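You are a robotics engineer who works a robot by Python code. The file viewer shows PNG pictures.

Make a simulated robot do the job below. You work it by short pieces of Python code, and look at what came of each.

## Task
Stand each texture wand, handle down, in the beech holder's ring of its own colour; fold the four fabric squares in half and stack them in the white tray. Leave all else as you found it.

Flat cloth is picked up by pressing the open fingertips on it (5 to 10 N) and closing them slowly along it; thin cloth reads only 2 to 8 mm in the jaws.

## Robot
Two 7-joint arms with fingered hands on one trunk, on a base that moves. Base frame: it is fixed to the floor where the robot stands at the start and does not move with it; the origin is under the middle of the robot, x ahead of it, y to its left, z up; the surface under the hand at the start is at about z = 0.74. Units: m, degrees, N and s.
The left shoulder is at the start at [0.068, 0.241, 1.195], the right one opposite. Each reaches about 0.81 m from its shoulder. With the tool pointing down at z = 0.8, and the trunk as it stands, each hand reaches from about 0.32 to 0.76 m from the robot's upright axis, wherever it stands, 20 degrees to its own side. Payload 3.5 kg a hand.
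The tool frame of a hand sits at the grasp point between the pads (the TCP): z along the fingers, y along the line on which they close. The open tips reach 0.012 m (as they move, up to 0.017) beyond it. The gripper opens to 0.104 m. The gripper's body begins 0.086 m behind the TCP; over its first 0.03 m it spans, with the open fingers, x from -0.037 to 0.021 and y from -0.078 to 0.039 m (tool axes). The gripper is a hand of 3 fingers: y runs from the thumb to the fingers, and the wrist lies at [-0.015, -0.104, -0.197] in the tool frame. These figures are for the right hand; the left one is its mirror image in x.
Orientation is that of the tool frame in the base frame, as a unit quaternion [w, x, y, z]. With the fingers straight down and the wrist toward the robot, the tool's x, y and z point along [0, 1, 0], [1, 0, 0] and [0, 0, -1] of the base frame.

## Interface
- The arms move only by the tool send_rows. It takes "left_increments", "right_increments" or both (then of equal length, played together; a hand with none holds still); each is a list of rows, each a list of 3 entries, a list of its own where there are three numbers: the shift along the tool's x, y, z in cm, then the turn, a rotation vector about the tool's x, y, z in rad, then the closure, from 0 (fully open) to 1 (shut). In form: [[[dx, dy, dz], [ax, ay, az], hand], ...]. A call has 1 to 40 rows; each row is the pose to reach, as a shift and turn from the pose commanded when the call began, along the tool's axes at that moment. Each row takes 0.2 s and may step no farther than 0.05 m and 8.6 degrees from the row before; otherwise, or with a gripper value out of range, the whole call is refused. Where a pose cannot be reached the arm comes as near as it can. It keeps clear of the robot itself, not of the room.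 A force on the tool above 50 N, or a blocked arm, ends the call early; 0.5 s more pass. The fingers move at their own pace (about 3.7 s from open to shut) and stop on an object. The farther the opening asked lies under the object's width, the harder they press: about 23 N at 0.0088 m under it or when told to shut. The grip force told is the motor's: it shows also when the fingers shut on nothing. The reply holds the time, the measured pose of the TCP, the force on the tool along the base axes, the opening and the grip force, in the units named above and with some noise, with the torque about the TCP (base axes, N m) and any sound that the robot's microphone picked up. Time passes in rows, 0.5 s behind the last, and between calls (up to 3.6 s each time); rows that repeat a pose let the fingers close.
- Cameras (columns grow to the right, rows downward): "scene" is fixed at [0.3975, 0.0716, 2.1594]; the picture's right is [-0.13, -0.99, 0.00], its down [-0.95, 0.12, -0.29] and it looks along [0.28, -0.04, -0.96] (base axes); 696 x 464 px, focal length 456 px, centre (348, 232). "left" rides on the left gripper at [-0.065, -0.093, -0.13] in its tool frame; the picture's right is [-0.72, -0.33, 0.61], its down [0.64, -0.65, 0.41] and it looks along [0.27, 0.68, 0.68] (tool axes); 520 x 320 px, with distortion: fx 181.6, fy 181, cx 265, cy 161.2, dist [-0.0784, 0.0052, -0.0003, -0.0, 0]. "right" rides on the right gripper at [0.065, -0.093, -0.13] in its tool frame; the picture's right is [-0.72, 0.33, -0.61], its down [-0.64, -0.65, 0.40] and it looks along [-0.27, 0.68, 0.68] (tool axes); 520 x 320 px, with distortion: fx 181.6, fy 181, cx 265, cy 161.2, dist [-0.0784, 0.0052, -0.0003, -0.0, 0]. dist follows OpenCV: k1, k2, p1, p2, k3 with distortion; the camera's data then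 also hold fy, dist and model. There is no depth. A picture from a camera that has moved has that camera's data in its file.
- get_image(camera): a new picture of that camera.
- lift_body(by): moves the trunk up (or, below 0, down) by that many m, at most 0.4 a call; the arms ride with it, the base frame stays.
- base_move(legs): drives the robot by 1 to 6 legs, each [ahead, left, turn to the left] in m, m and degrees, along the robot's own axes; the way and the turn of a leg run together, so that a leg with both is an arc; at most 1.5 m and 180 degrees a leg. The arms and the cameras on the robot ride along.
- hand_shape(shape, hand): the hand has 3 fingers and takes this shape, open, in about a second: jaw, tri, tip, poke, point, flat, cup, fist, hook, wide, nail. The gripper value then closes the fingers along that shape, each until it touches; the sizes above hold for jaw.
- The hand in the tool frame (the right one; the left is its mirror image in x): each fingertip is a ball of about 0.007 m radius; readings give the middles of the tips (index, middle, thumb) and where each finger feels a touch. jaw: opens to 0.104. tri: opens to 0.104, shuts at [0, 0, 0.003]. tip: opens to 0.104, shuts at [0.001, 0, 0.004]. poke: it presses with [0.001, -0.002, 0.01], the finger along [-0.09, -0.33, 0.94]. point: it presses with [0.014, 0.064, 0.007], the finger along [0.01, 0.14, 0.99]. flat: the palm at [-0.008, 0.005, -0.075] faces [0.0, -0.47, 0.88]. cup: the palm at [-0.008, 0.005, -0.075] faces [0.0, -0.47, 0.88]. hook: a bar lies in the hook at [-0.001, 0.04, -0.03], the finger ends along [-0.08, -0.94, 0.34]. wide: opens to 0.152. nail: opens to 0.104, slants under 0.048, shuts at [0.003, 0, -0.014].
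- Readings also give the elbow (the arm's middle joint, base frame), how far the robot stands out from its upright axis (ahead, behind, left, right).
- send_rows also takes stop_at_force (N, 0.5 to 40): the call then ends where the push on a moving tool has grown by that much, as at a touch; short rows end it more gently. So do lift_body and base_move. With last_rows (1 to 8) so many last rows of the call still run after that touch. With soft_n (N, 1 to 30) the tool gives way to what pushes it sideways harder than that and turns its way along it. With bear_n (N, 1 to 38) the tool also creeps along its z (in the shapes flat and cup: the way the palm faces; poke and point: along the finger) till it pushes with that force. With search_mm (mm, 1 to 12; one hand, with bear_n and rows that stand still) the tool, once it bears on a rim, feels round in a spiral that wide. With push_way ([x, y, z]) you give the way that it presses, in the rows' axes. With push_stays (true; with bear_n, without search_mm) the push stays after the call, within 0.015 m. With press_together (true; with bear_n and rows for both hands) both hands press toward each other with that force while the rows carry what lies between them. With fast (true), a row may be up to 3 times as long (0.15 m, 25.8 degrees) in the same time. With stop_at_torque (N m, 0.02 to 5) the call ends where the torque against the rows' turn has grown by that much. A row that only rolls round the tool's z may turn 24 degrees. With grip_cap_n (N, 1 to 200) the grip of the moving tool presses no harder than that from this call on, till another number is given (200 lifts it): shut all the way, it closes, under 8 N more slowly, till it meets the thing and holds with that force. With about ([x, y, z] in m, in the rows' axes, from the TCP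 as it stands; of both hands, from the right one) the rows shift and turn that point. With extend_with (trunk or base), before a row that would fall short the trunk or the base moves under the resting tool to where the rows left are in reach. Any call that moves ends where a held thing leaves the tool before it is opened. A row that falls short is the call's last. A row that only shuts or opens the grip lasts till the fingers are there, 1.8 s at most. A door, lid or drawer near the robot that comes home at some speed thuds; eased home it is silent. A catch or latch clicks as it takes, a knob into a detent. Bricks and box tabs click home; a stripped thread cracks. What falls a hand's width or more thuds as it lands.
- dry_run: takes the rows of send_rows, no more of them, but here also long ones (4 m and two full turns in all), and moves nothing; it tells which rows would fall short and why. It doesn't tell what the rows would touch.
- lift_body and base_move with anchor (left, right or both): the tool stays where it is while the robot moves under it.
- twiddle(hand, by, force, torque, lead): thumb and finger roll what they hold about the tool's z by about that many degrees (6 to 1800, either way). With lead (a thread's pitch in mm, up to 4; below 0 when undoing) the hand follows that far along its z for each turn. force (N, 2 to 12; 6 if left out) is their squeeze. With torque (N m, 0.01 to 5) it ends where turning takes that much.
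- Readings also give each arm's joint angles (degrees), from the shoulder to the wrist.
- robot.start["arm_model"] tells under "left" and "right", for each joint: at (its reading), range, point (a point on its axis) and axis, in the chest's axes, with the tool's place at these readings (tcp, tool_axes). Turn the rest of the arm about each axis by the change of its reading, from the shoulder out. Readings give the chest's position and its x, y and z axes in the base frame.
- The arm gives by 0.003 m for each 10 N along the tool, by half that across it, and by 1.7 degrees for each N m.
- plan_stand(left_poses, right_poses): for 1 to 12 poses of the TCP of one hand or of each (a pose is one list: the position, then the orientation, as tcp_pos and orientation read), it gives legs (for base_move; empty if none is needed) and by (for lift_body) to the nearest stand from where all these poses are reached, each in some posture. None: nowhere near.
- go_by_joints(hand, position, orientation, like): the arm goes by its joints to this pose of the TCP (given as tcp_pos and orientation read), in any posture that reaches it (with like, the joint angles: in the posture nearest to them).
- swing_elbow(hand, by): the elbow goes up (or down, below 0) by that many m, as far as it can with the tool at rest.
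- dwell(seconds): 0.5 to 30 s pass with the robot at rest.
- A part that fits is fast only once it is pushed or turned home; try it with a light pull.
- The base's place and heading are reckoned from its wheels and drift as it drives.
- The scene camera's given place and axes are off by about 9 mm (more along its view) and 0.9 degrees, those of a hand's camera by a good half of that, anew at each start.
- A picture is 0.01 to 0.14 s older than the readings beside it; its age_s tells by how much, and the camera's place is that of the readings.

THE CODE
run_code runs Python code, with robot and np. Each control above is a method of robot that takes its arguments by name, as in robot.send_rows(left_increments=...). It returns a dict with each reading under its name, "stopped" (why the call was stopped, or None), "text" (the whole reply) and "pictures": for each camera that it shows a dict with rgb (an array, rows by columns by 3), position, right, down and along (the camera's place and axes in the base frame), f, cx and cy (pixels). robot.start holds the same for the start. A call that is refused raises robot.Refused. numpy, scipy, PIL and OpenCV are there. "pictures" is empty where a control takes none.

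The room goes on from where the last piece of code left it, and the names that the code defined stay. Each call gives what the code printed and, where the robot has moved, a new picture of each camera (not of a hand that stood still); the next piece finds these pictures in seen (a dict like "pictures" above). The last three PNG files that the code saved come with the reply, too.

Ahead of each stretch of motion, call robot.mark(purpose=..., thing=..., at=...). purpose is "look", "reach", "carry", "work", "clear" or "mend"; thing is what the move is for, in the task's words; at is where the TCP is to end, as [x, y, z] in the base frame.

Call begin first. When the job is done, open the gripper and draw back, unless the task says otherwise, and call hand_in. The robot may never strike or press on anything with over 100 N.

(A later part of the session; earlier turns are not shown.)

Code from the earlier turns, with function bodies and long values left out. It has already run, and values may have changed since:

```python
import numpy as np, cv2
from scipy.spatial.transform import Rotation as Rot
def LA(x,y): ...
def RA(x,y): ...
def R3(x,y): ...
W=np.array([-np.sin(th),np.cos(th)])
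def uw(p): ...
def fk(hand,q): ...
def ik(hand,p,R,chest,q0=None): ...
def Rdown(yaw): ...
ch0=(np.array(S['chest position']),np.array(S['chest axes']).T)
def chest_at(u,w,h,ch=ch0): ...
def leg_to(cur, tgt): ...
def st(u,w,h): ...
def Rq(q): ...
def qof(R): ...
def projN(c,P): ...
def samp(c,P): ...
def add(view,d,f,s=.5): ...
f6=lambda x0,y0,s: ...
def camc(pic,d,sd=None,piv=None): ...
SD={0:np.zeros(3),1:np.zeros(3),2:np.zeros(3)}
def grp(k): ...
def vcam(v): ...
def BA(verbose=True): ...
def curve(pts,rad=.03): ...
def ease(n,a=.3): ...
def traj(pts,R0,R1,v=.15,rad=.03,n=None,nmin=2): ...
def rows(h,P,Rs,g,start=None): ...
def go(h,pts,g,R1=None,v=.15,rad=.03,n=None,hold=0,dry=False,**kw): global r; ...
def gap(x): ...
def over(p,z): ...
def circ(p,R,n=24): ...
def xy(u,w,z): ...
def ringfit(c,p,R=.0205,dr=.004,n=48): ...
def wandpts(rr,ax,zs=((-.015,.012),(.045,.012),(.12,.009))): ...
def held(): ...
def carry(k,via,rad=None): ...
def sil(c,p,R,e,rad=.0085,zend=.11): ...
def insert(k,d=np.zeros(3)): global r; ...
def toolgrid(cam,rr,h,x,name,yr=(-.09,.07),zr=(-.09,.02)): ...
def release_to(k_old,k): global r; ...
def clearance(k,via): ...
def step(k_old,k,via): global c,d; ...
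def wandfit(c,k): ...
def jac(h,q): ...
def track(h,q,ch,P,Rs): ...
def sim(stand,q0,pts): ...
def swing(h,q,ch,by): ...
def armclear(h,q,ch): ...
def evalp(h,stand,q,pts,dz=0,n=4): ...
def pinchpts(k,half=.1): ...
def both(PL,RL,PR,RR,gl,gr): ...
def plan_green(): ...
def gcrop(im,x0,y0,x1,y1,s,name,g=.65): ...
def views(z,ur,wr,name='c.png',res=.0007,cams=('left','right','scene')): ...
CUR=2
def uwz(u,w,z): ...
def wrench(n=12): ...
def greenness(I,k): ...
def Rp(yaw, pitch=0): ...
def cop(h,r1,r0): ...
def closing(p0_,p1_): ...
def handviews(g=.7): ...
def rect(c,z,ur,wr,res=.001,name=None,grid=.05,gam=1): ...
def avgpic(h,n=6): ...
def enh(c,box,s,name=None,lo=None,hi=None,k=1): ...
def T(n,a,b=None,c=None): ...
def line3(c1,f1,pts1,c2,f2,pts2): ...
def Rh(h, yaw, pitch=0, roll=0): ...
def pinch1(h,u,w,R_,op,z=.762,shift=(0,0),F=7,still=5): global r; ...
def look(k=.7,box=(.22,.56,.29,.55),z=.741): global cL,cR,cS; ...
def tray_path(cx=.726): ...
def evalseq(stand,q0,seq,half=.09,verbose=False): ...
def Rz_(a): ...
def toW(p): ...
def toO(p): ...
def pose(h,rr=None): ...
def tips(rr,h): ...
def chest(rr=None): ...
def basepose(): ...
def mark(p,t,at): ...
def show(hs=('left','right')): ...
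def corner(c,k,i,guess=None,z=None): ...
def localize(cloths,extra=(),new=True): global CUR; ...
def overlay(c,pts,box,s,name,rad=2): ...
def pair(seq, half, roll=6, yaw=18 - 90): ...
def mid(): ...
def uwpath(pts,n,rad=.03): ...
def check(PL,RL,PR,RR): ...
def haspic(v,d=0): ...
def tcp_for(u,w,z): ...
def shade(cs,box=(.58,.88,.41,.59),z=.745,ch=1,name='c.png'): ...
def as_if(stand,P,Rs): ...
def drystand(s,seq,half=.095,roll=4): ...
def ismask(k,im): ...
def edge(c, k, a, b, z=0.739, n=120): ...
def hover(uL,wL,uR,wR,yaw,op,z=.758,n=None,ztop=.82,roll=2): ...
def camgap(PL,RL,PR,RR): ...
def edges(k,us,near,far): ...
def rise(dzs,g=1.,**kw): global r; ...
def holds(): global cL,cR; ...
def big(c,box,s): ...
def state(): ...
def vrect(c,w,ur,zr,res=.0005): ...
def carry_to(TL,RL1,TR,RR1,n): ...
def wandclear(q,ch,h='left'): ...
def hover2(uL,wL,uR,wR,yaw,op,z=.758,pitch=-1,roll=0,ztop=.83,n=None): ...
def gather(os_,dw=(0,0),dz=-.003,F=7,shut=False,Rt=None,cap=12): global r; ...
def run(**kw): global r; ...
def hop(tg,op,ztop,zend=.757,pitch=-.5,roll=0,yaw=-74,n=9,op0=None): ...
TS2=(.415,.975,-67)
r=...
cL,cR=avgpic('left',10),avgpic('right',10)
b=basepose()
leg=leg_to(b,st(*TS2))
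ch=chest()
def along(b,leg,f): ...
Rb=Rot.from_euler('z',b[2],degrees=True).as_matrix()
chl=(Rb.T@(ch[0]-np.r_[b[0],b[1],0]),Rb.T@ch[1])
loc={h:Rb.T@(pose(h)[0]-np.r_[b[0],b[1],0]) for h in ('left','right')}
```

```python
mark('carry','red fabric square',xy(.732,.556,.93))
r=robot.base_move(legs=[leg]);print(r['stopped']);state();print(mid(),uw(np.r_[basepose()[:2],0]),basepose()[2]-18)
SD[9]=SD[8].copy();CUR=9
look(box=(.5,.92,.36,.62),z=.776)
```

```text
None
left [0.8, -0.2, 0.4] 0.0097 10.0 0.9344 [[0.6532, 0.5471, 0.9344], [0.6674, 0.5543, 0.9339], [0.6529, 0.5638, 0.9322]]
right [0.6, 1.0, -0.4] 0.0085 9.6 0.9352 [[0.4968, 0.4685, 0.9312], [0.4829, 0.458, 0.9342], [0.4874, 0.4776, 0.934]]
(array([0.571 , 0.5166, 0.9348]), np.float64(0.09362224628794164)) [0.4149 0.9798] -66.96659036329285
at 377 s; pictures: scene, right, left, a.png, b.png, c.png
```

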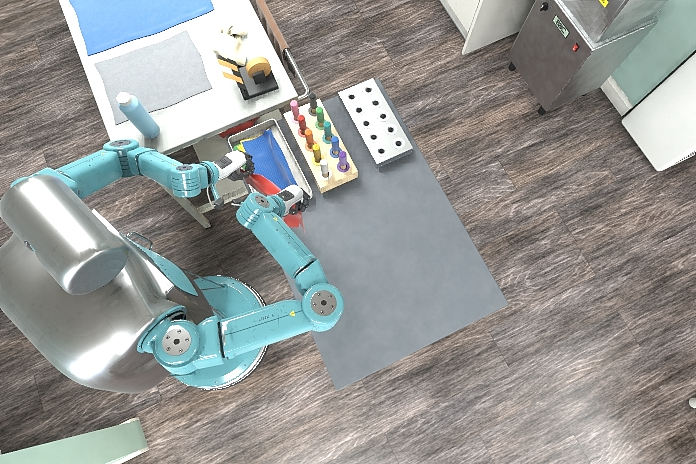

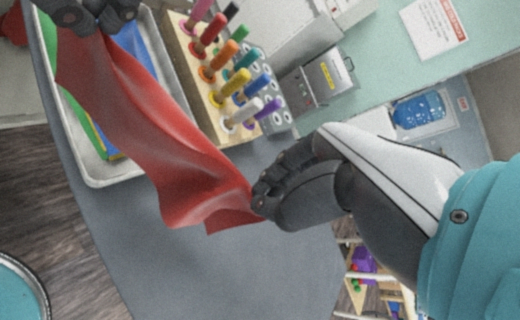

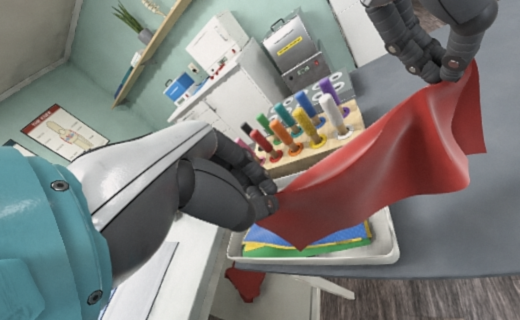

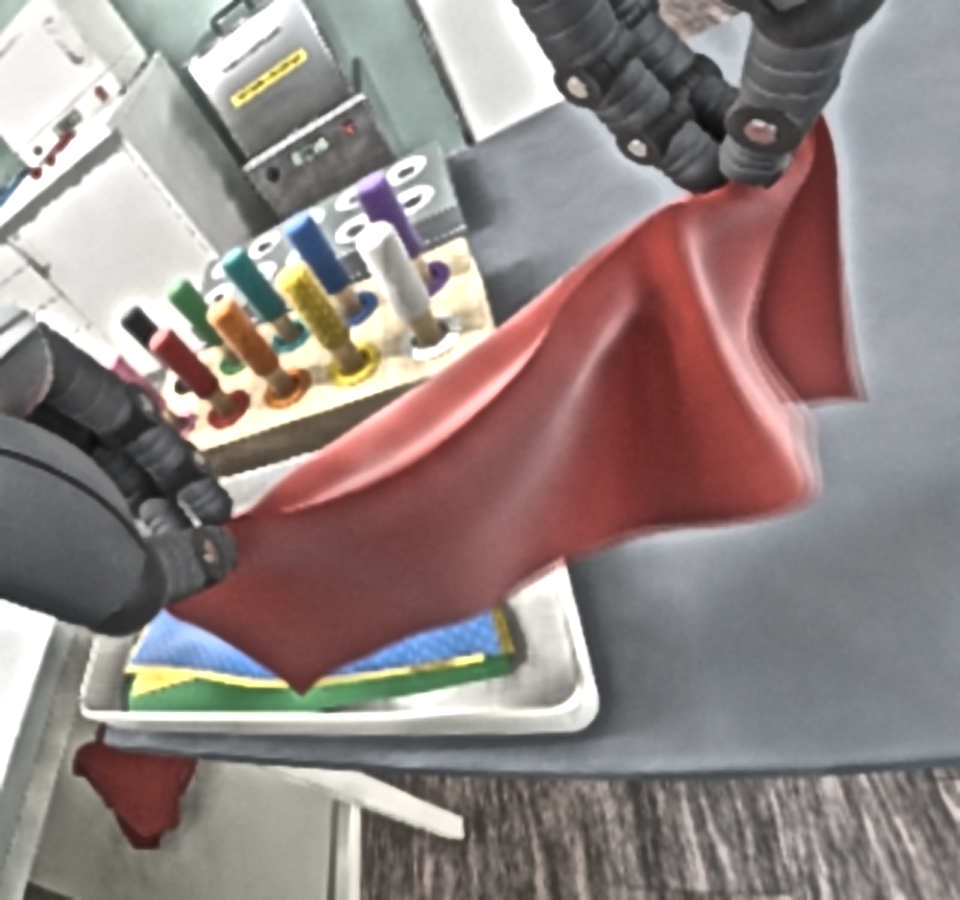

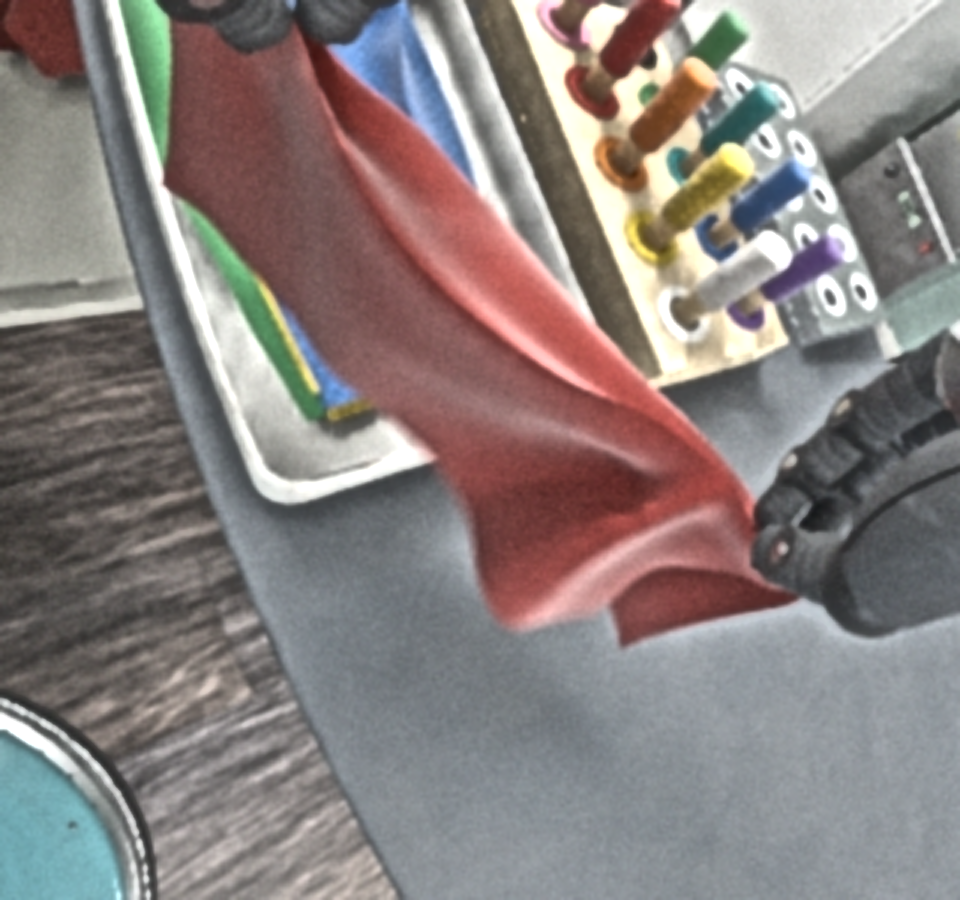

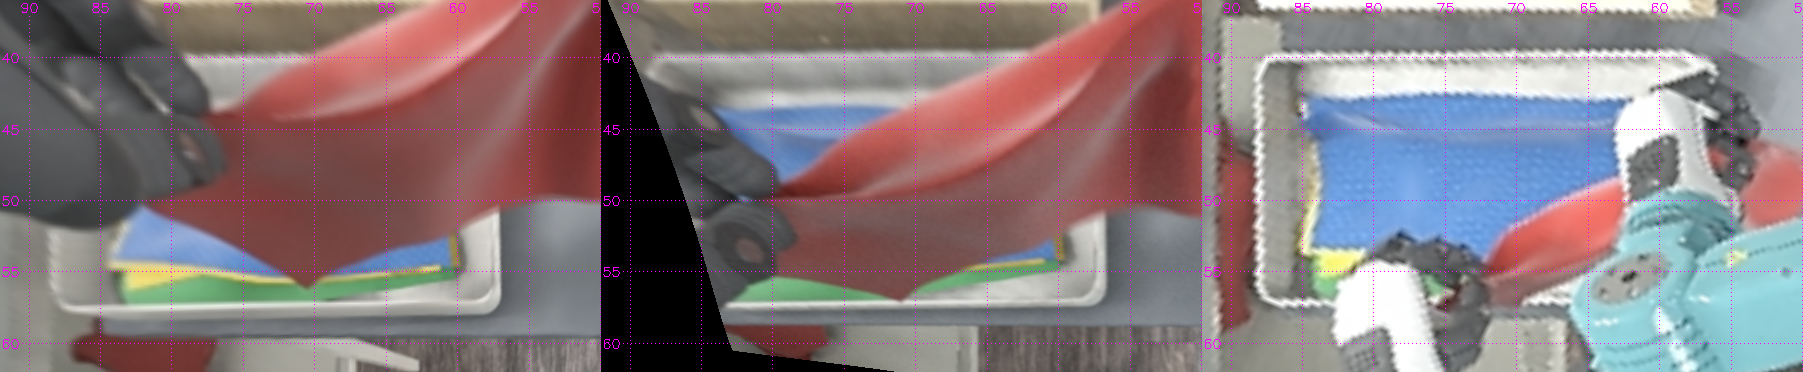

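```python
SD[CUR][:2]+=W*(-.003)
def pair2(seq,half=.093,dpl=-6.5,dpr=6.5,rl=5,rr=-9,yaw=-72):
    hs=half if hasattr(half,'__len__') else [half]*len(seq)
    PL=[xy(u+hf,w,z) for (u,w,z,p),hf in zip(seq,hs)];PR=[xy(u-hf,w,z) for (u,w,z,p),hf in zip(seq,hs)]
    return PL,[Rh('left',yaw,s[3]+dpl,rl) for s in seq],PR,[Rh('right',yaw,s[3]+dpr,rr) for s in seq]
p0=pair2([(.730,.556,.93,-4)])
pp=carry_to(p0[0][0],p0[1][0],p0[2][0],p0[3][0],12)
print(check(*pp),camgap(*pp))
print([l for l in robot.dry_run(**both(*pp,1,1))['text'].split('\n') if 'fingertips at' not in l])
lay=[(.556,.914,-3),(.554,.902,-2),(.551,.89,-1),(.546,.879,0),(.538,.868,1),(.527,.856,2),(.514,.843,3),(.500,.829,4),(.486,.815,5),(.472,.801,6),(.455,.795,7),(.44,.795,7)]
p1=pair2([(.73,*x) for x in lay])
al=[list(a)+list(b) for a,b in zip(pp,p1)]
print(check(*al),camgap(*al))
print([l for l in robot.dry_run(**both(*al,1,1))['text'].split('\n') if 'fingertips at' not in l])
```

```text
0.077 0.054
['every row is in reach']
0.059 0.054
['every row is in reach']
at 377 s; pictures: scene
```

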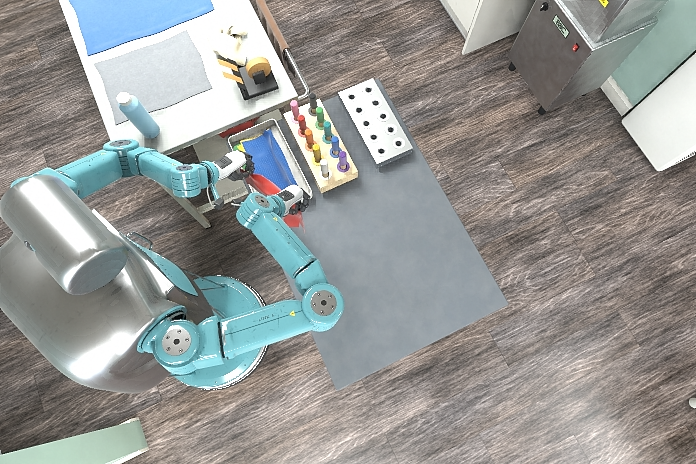

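```python
p0=pair2([(.730,.549,.93,-4)])
pp=carry_to(p0[0][0],p0[1][0],p0[2][0],p0[3][0],12)
mark('carry','red fabric square',xy(.73,.549,.93))
run(**both(*pp,1,1));state();print(mid())
look(box=(.5,.92,.36,.62),z=.776)
```

```text
left [0.4, 0.1, 0.6] 0.0097 10.0 0.9307 [[0.8168, 0.5399, 0.9305], [0.8327, 0.54, 0.93], [0.8218, 0.5537, 0.929]]
right [0.6, 0.6, 0.2] 0.0085 9.8 0.9302 [[0.6431, 0.5395, 0.926], [0.626, 0.5365, 0.9289], [0.639, 0.5518, 0.9291]]
(array([0.7304, 0.5493, 0.9304]), np.float64(0.0928774730491738))
at 381 s; pictures: scene, right, left, a.png, b.png, c.png
```

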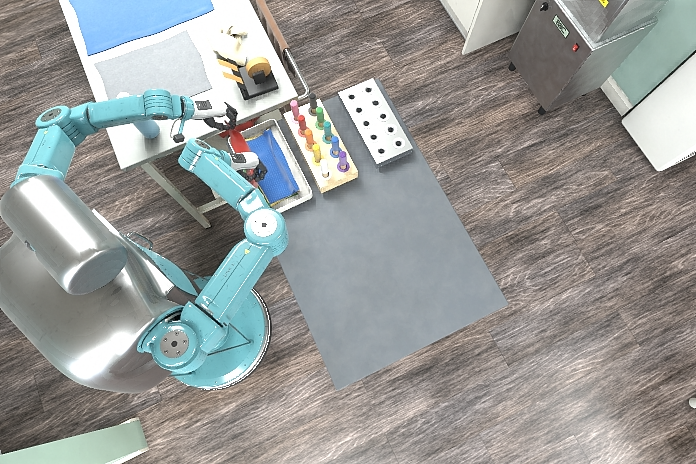

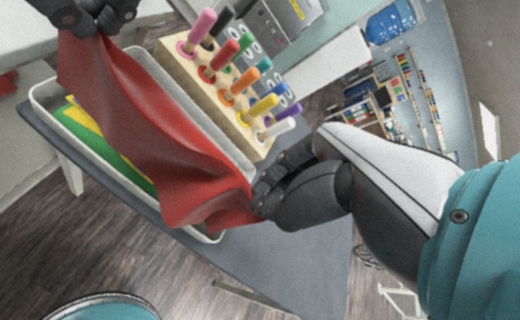

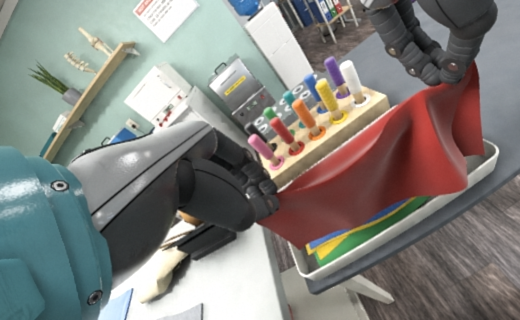

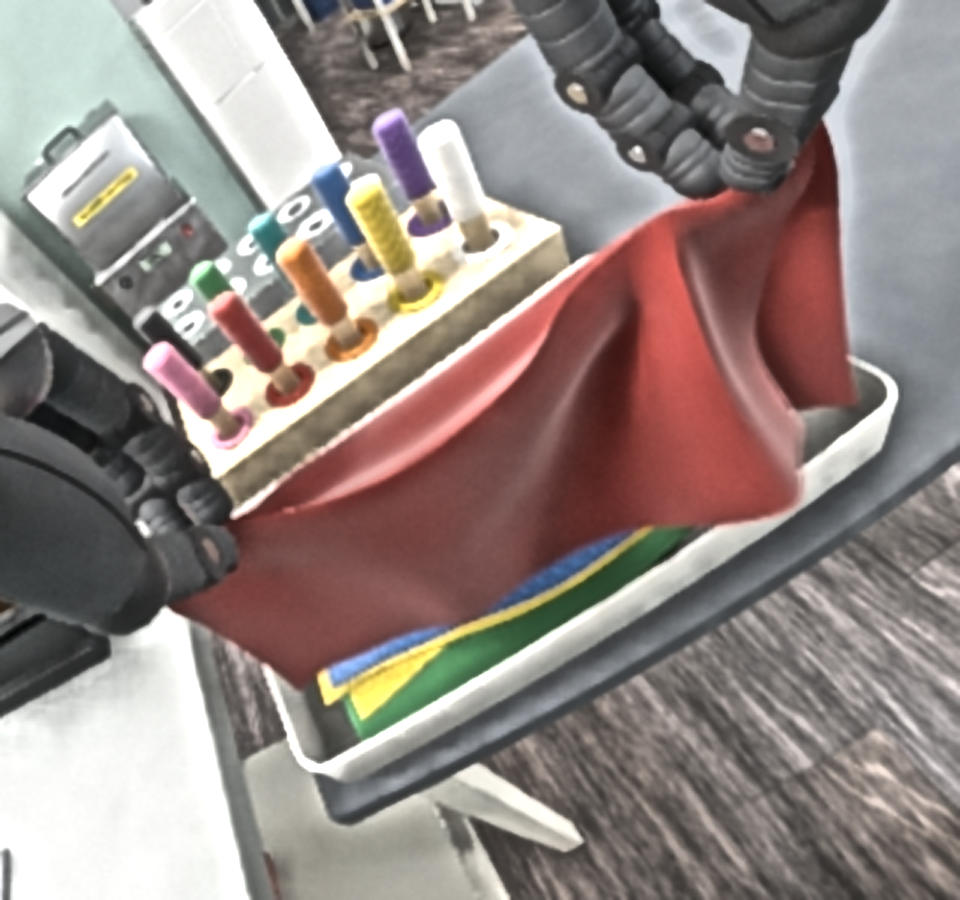

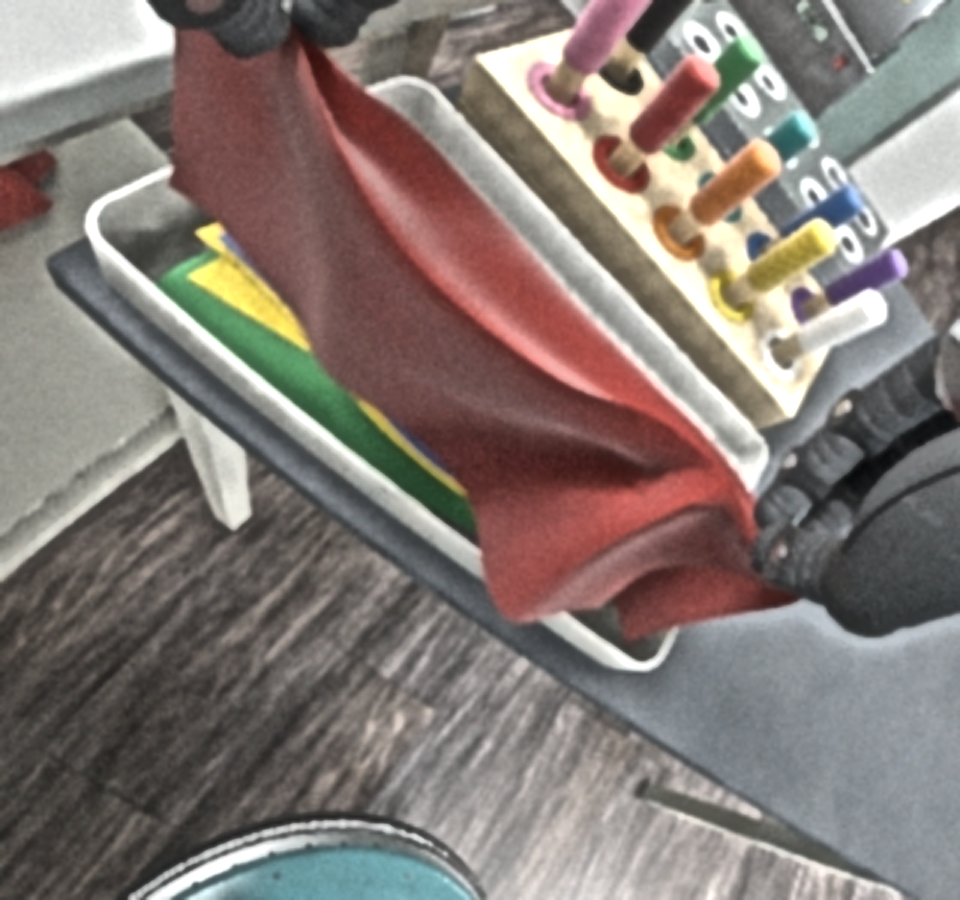

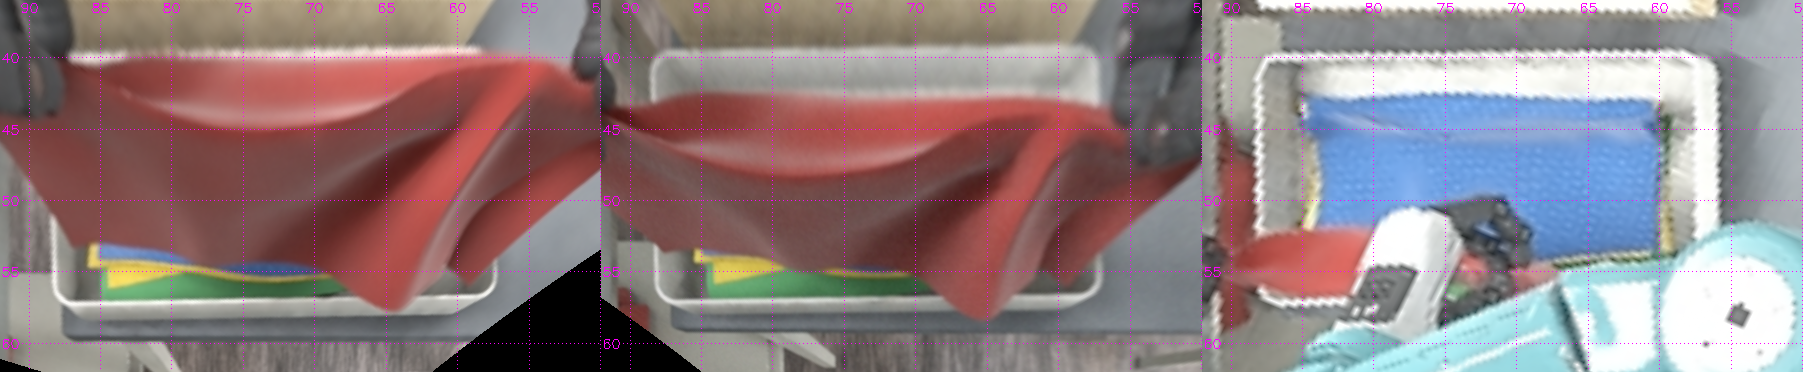

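```python
T('left corner',(303,689),(171,184));T('far right corner',(856,404),(628,640));T('flute tip',(790,510),(520,622));T('near edge vanish',(798,410),(612,603))
T('mid belly',(470,610),(345,385))
T('blue L',(333,685),(222,238));T('yellow L',(327,703),(198,233));T('yellow L2',(366,718),(187,275))
for h in('left','right'):print(np.round(uw(cL['position'] if h=='left' else cR['position']),3))
```

```text
left corner [0.852 0.552] 0.818 [[-0.9, -0.6], [-0.4, 1.3]]
far right corner [0.598 0.562] 0.785 [[-0.7, -0.1], [-0.0, 0.5]]
flute tip [0.651 0.583] 0.789 [[1.5, 0.2], [0.1, -1.1]]
near edge vanish [0.623 0.557] 0.802 [[-0.6, -0.1], [-0.0, 0.4]]
mid belly [0.771 0.552] 0.794 [[2.2, 0.7], [0.2, -2.3]]
blue L [0.858 0.53 ] 0.754 [[0.1, 0.0], [0.0, -0.1]]
yellow L [0.868 0.533] 0.746 [[-0.1, -0.1], [-0.0, 0.1]]
yellow L2 [0.847 0.554] 0.761 [[-0.7, -0.4], [-0.2, 0.9]]
[0.766 0.665]
[0.724 0.638]
at 381 s; pictures: none, as the robot has not moved
```

```python
lay=[(.547,.921,-4),(.544,.910,-3),(.540,.899,-2),(.534,.888,-1),(.526,.877,0),(.516,.866,1),(.506,.856,2),(.500,.850,2)]
pp=pair2([(.731,*x) for x in lay]);print(check(*pp),camgap(*pp))
mark('carry','red fabric square',xy(.731,.44,.795))
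run(**both(*pp,1,1));state();print(mid())
look(box=(.5,.92,.36,.62),z=.772)
```

```text
0.06 0.054
left [0.2, -0.2, 0.3] 0.0096 10.3 0.8493 [[0.8174, 0.491, 0.8481], [0.8332, 0.491, 0.8476], [0.8225, 0.5049, 0.848]]
right [0.6, 0.3, -0.1] 0.0085 9.8 0.8496 [[0.6431, 0.4905, 0.8444], [0.6259, 0.4875, 0.8469], [0.6391, 0.5025, 0.8487]]
(array([0.7308, 0.5001, 0.8494]), np.float64(0.09314736979646836))
at 383 s; pictures: scene, right, left, a.png, b.png, c.png
```

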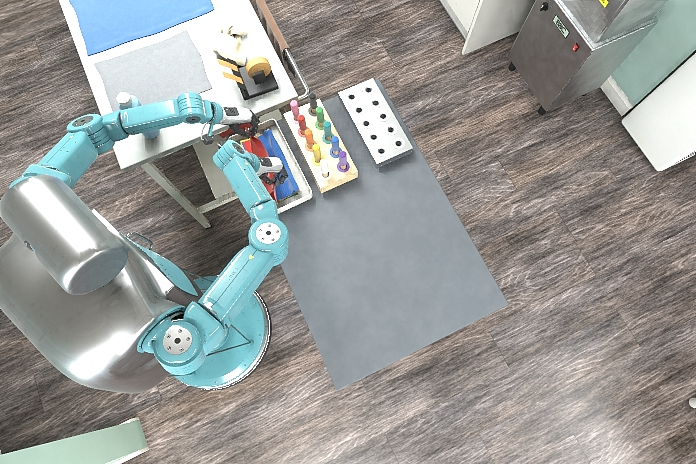

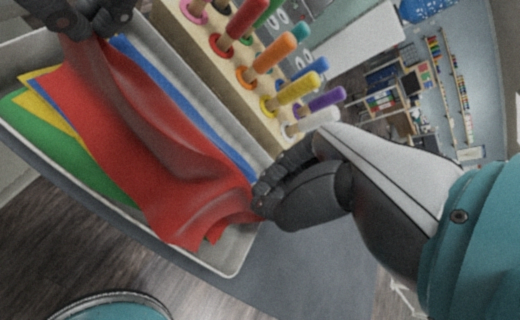

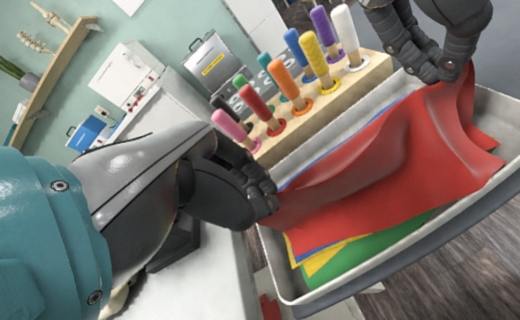

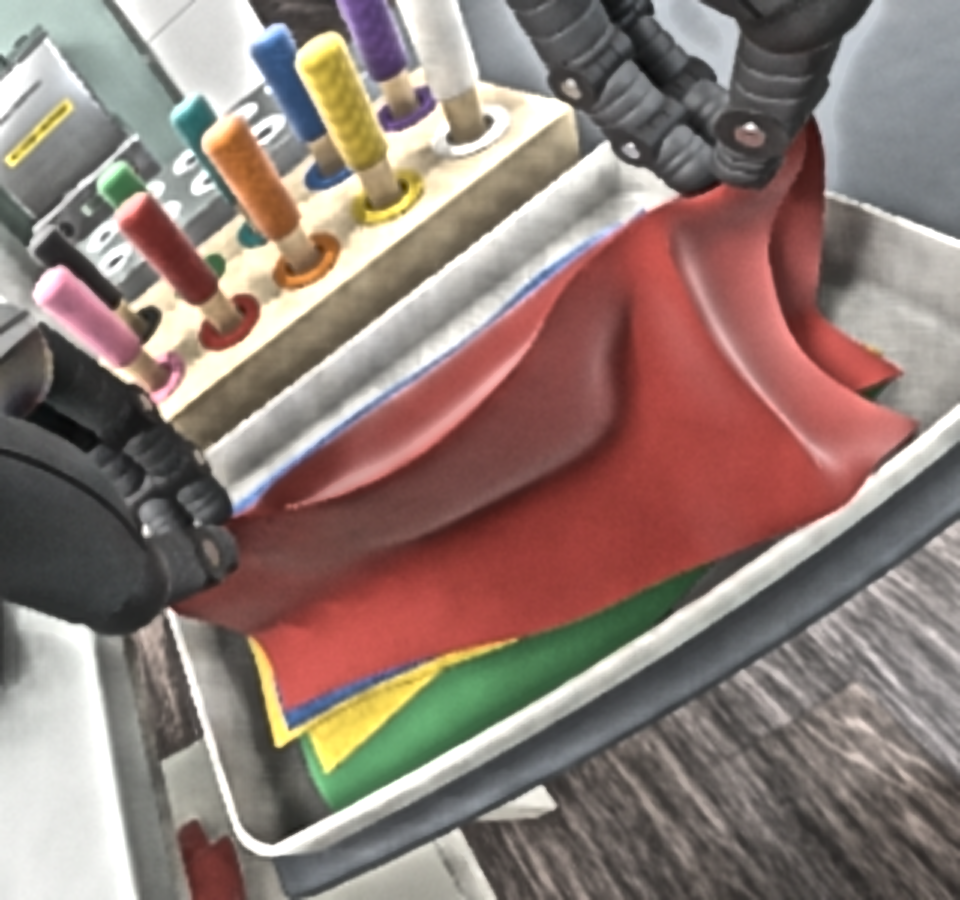

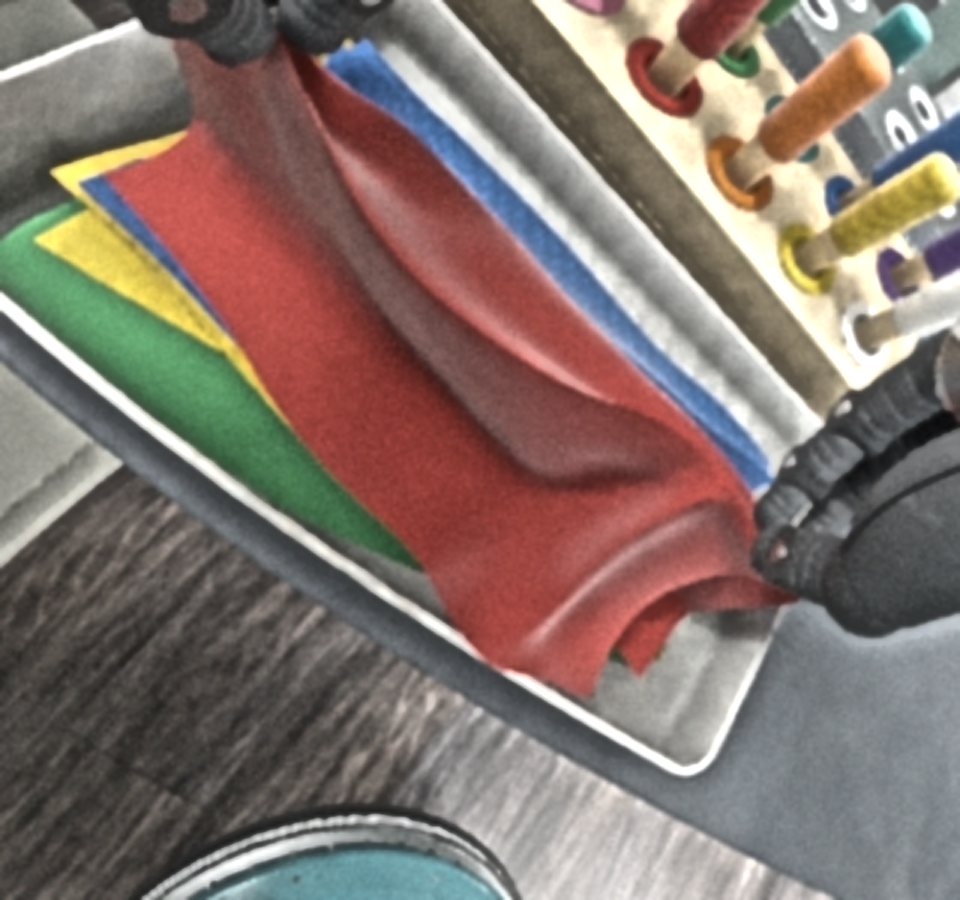

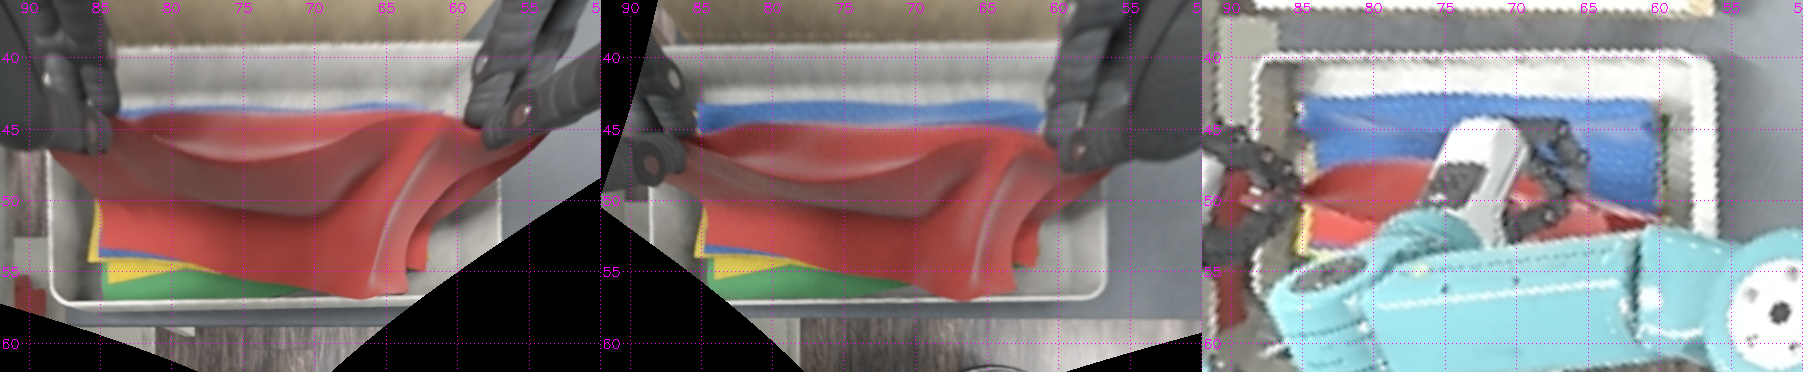

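```python
lay=[(.493,.843,2),(.482,.832,2),(.470,.821,2),(.459,.811,2),(.449,.803,2),(.442,.798,2),(.438,.796,2)]
pp=pair2([(.731,*x) for x in lay],half=np.linspace(.093,.094,7));print(check(*pp),camgap(*pp))
print([l for l in robot.dry_run(**both(*pp,1,1))['text'].split('\n') if 'fingertips at' not in l])
run(**both(*pp,1,1));state();print(mid())
look(box=(.5,.92,.36,.62),z=.775)
```

```text
0.059 0.055
['every row is in reach']
left [0.2, -0.1, 0.2] 0.0096 10.1 0.796 [[0.8184, 0.4285, 0.7948], [0.8342, 0.4285, 0.7943], [0.8234, 0.4424, 0.7947]]
right [0.3, 0.8, 0.3] 0.0085 9.6 0.7953 [[0.6417, 0.4292, 0.79], [0.6244, 0.4263, 0.7926], [0.6377, 0.4412, 0.7944]]
(array([0.7306, 0.4382, 0.7956]), np.float64(0.09431496434818823))
at 385 s; pictures: scene, right, left, a.png, b.png, c.png
```

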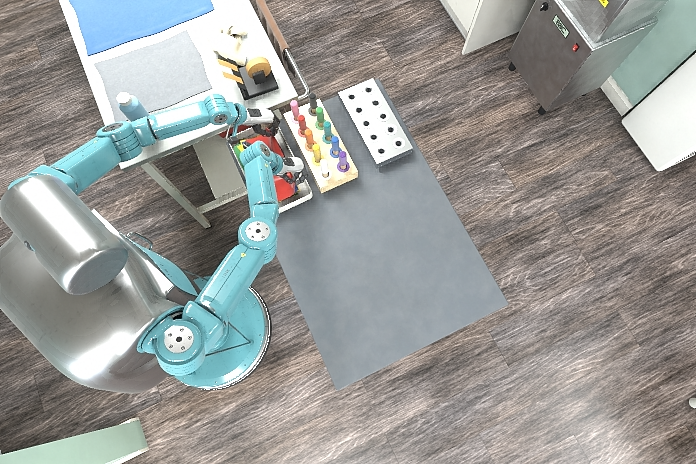

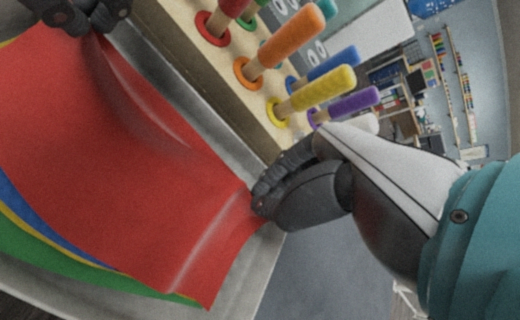

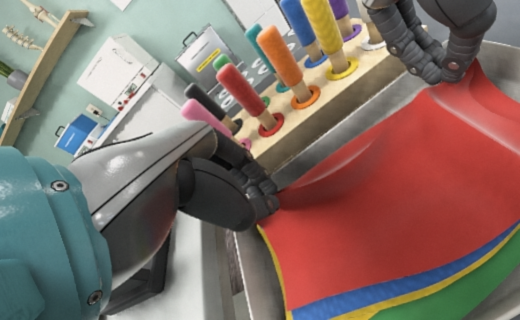

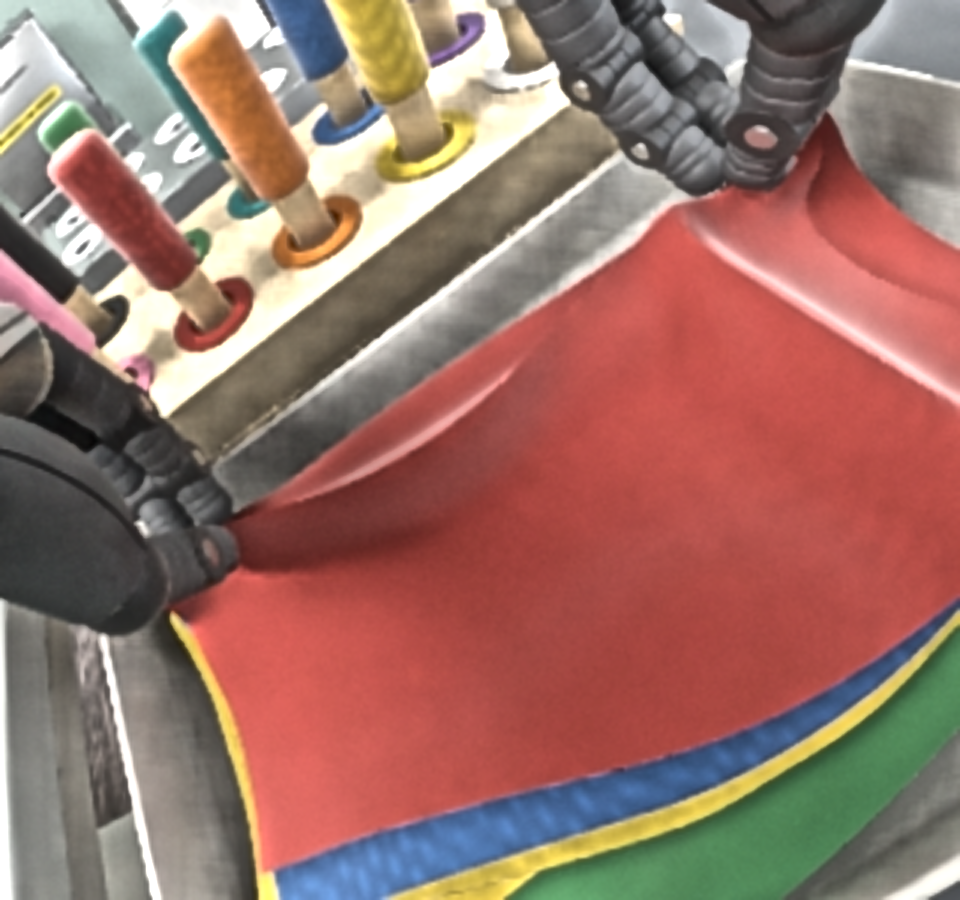

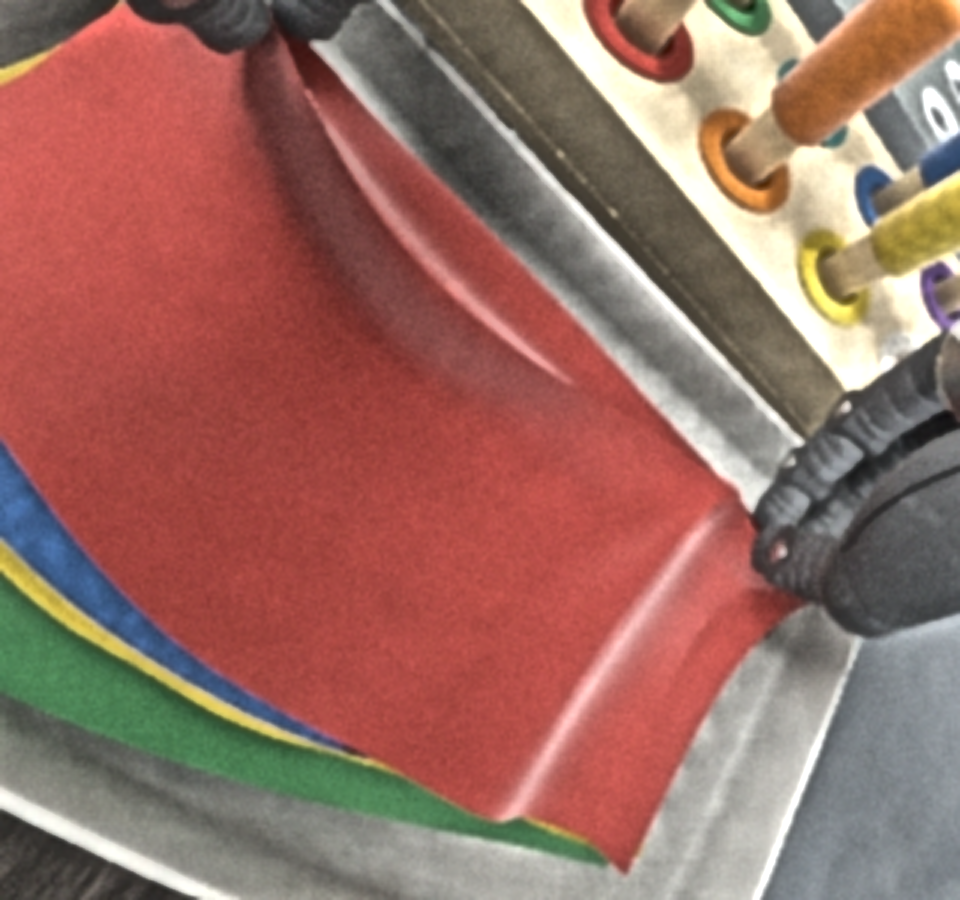

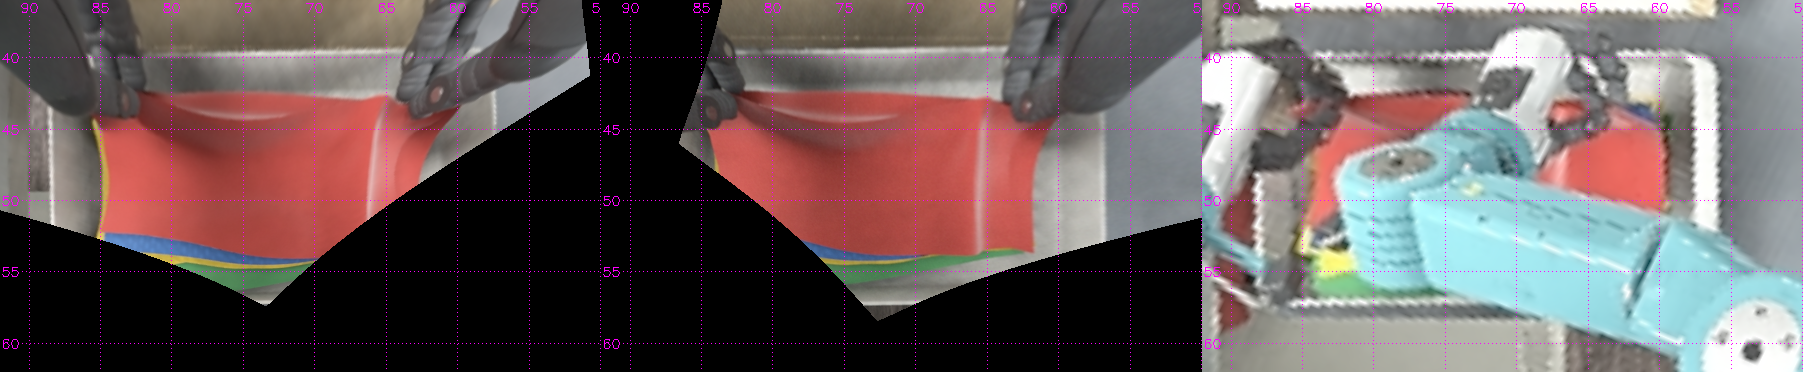

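```python
off=[(0,-.002,2),(0,-.002,2),(-.002,-.001,2),(-.005,.001,2),(-.008,.005,2),(-.010,.011,2),(-.010,.021,1.5),(-.006,.035,1),(.005,.052,0),(.022,.069,-1),(.042,.083,-2),(.060,.093,-3),(.070,.098,-4)]
ops=[.015,.02,.02,.02,.02,.02,.022,.025,.03,.036,.044,.05,.056]
hs=[.094]*7+[.095,.097,.1,.104,.108,.11]
pp=pair2([(.731,.438+a,.796+b,c) for a,b,c in off],half=hs);print(check(*pp),camgap(*pp))
g=[gap(o) for o in ops];print(np.round(g,3))
print([l for l in robot.dry_run(**both(*pp,g,g))['text'].split('\n') if 'fingertips at' not in l])
```

```text
0.058 0.056
[0.856 0.808 0.808 0.808 0.808 0.808 0.788 0.76  0.712 0.654 0.577 0.519 0.462]
['every row is in reach']
at 385 s; pictures: scene
```

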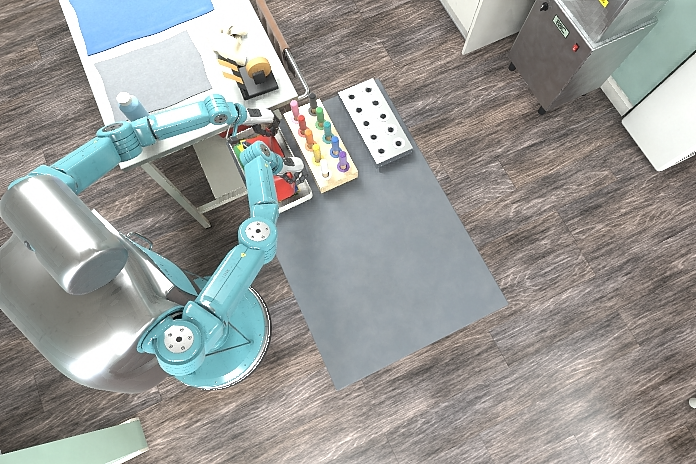

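```python
mark('clear','red fabric square',xy(.731,.508,.894))
run(**both(*pp,g,g));state();print(mid())
look(box=(.5,.92,.36,.62),z=.775)
```

```text
left [0.9, -0.2, -0.3] 0.054 0.1 0.8942 [[0.8346, 0.4726, 0.8976], [0.8527, 0.4727, 0.8961], [0.8401, 0.543, 0.8844]]
right [0.3, 0.3, -0.3] 0.0529 0.1 0.8947 [[0.6263, 0.4733, 0.888], [0.609, 0.4742, 0.8913], [0.6212, 0.5427, 0.8938]]
(array([0.7309, 0.5076, 0.8944]), np.float64(0.10989472234825479))
at 389 s; pictures: scene, right, left, a.png, b.png, c.png
```

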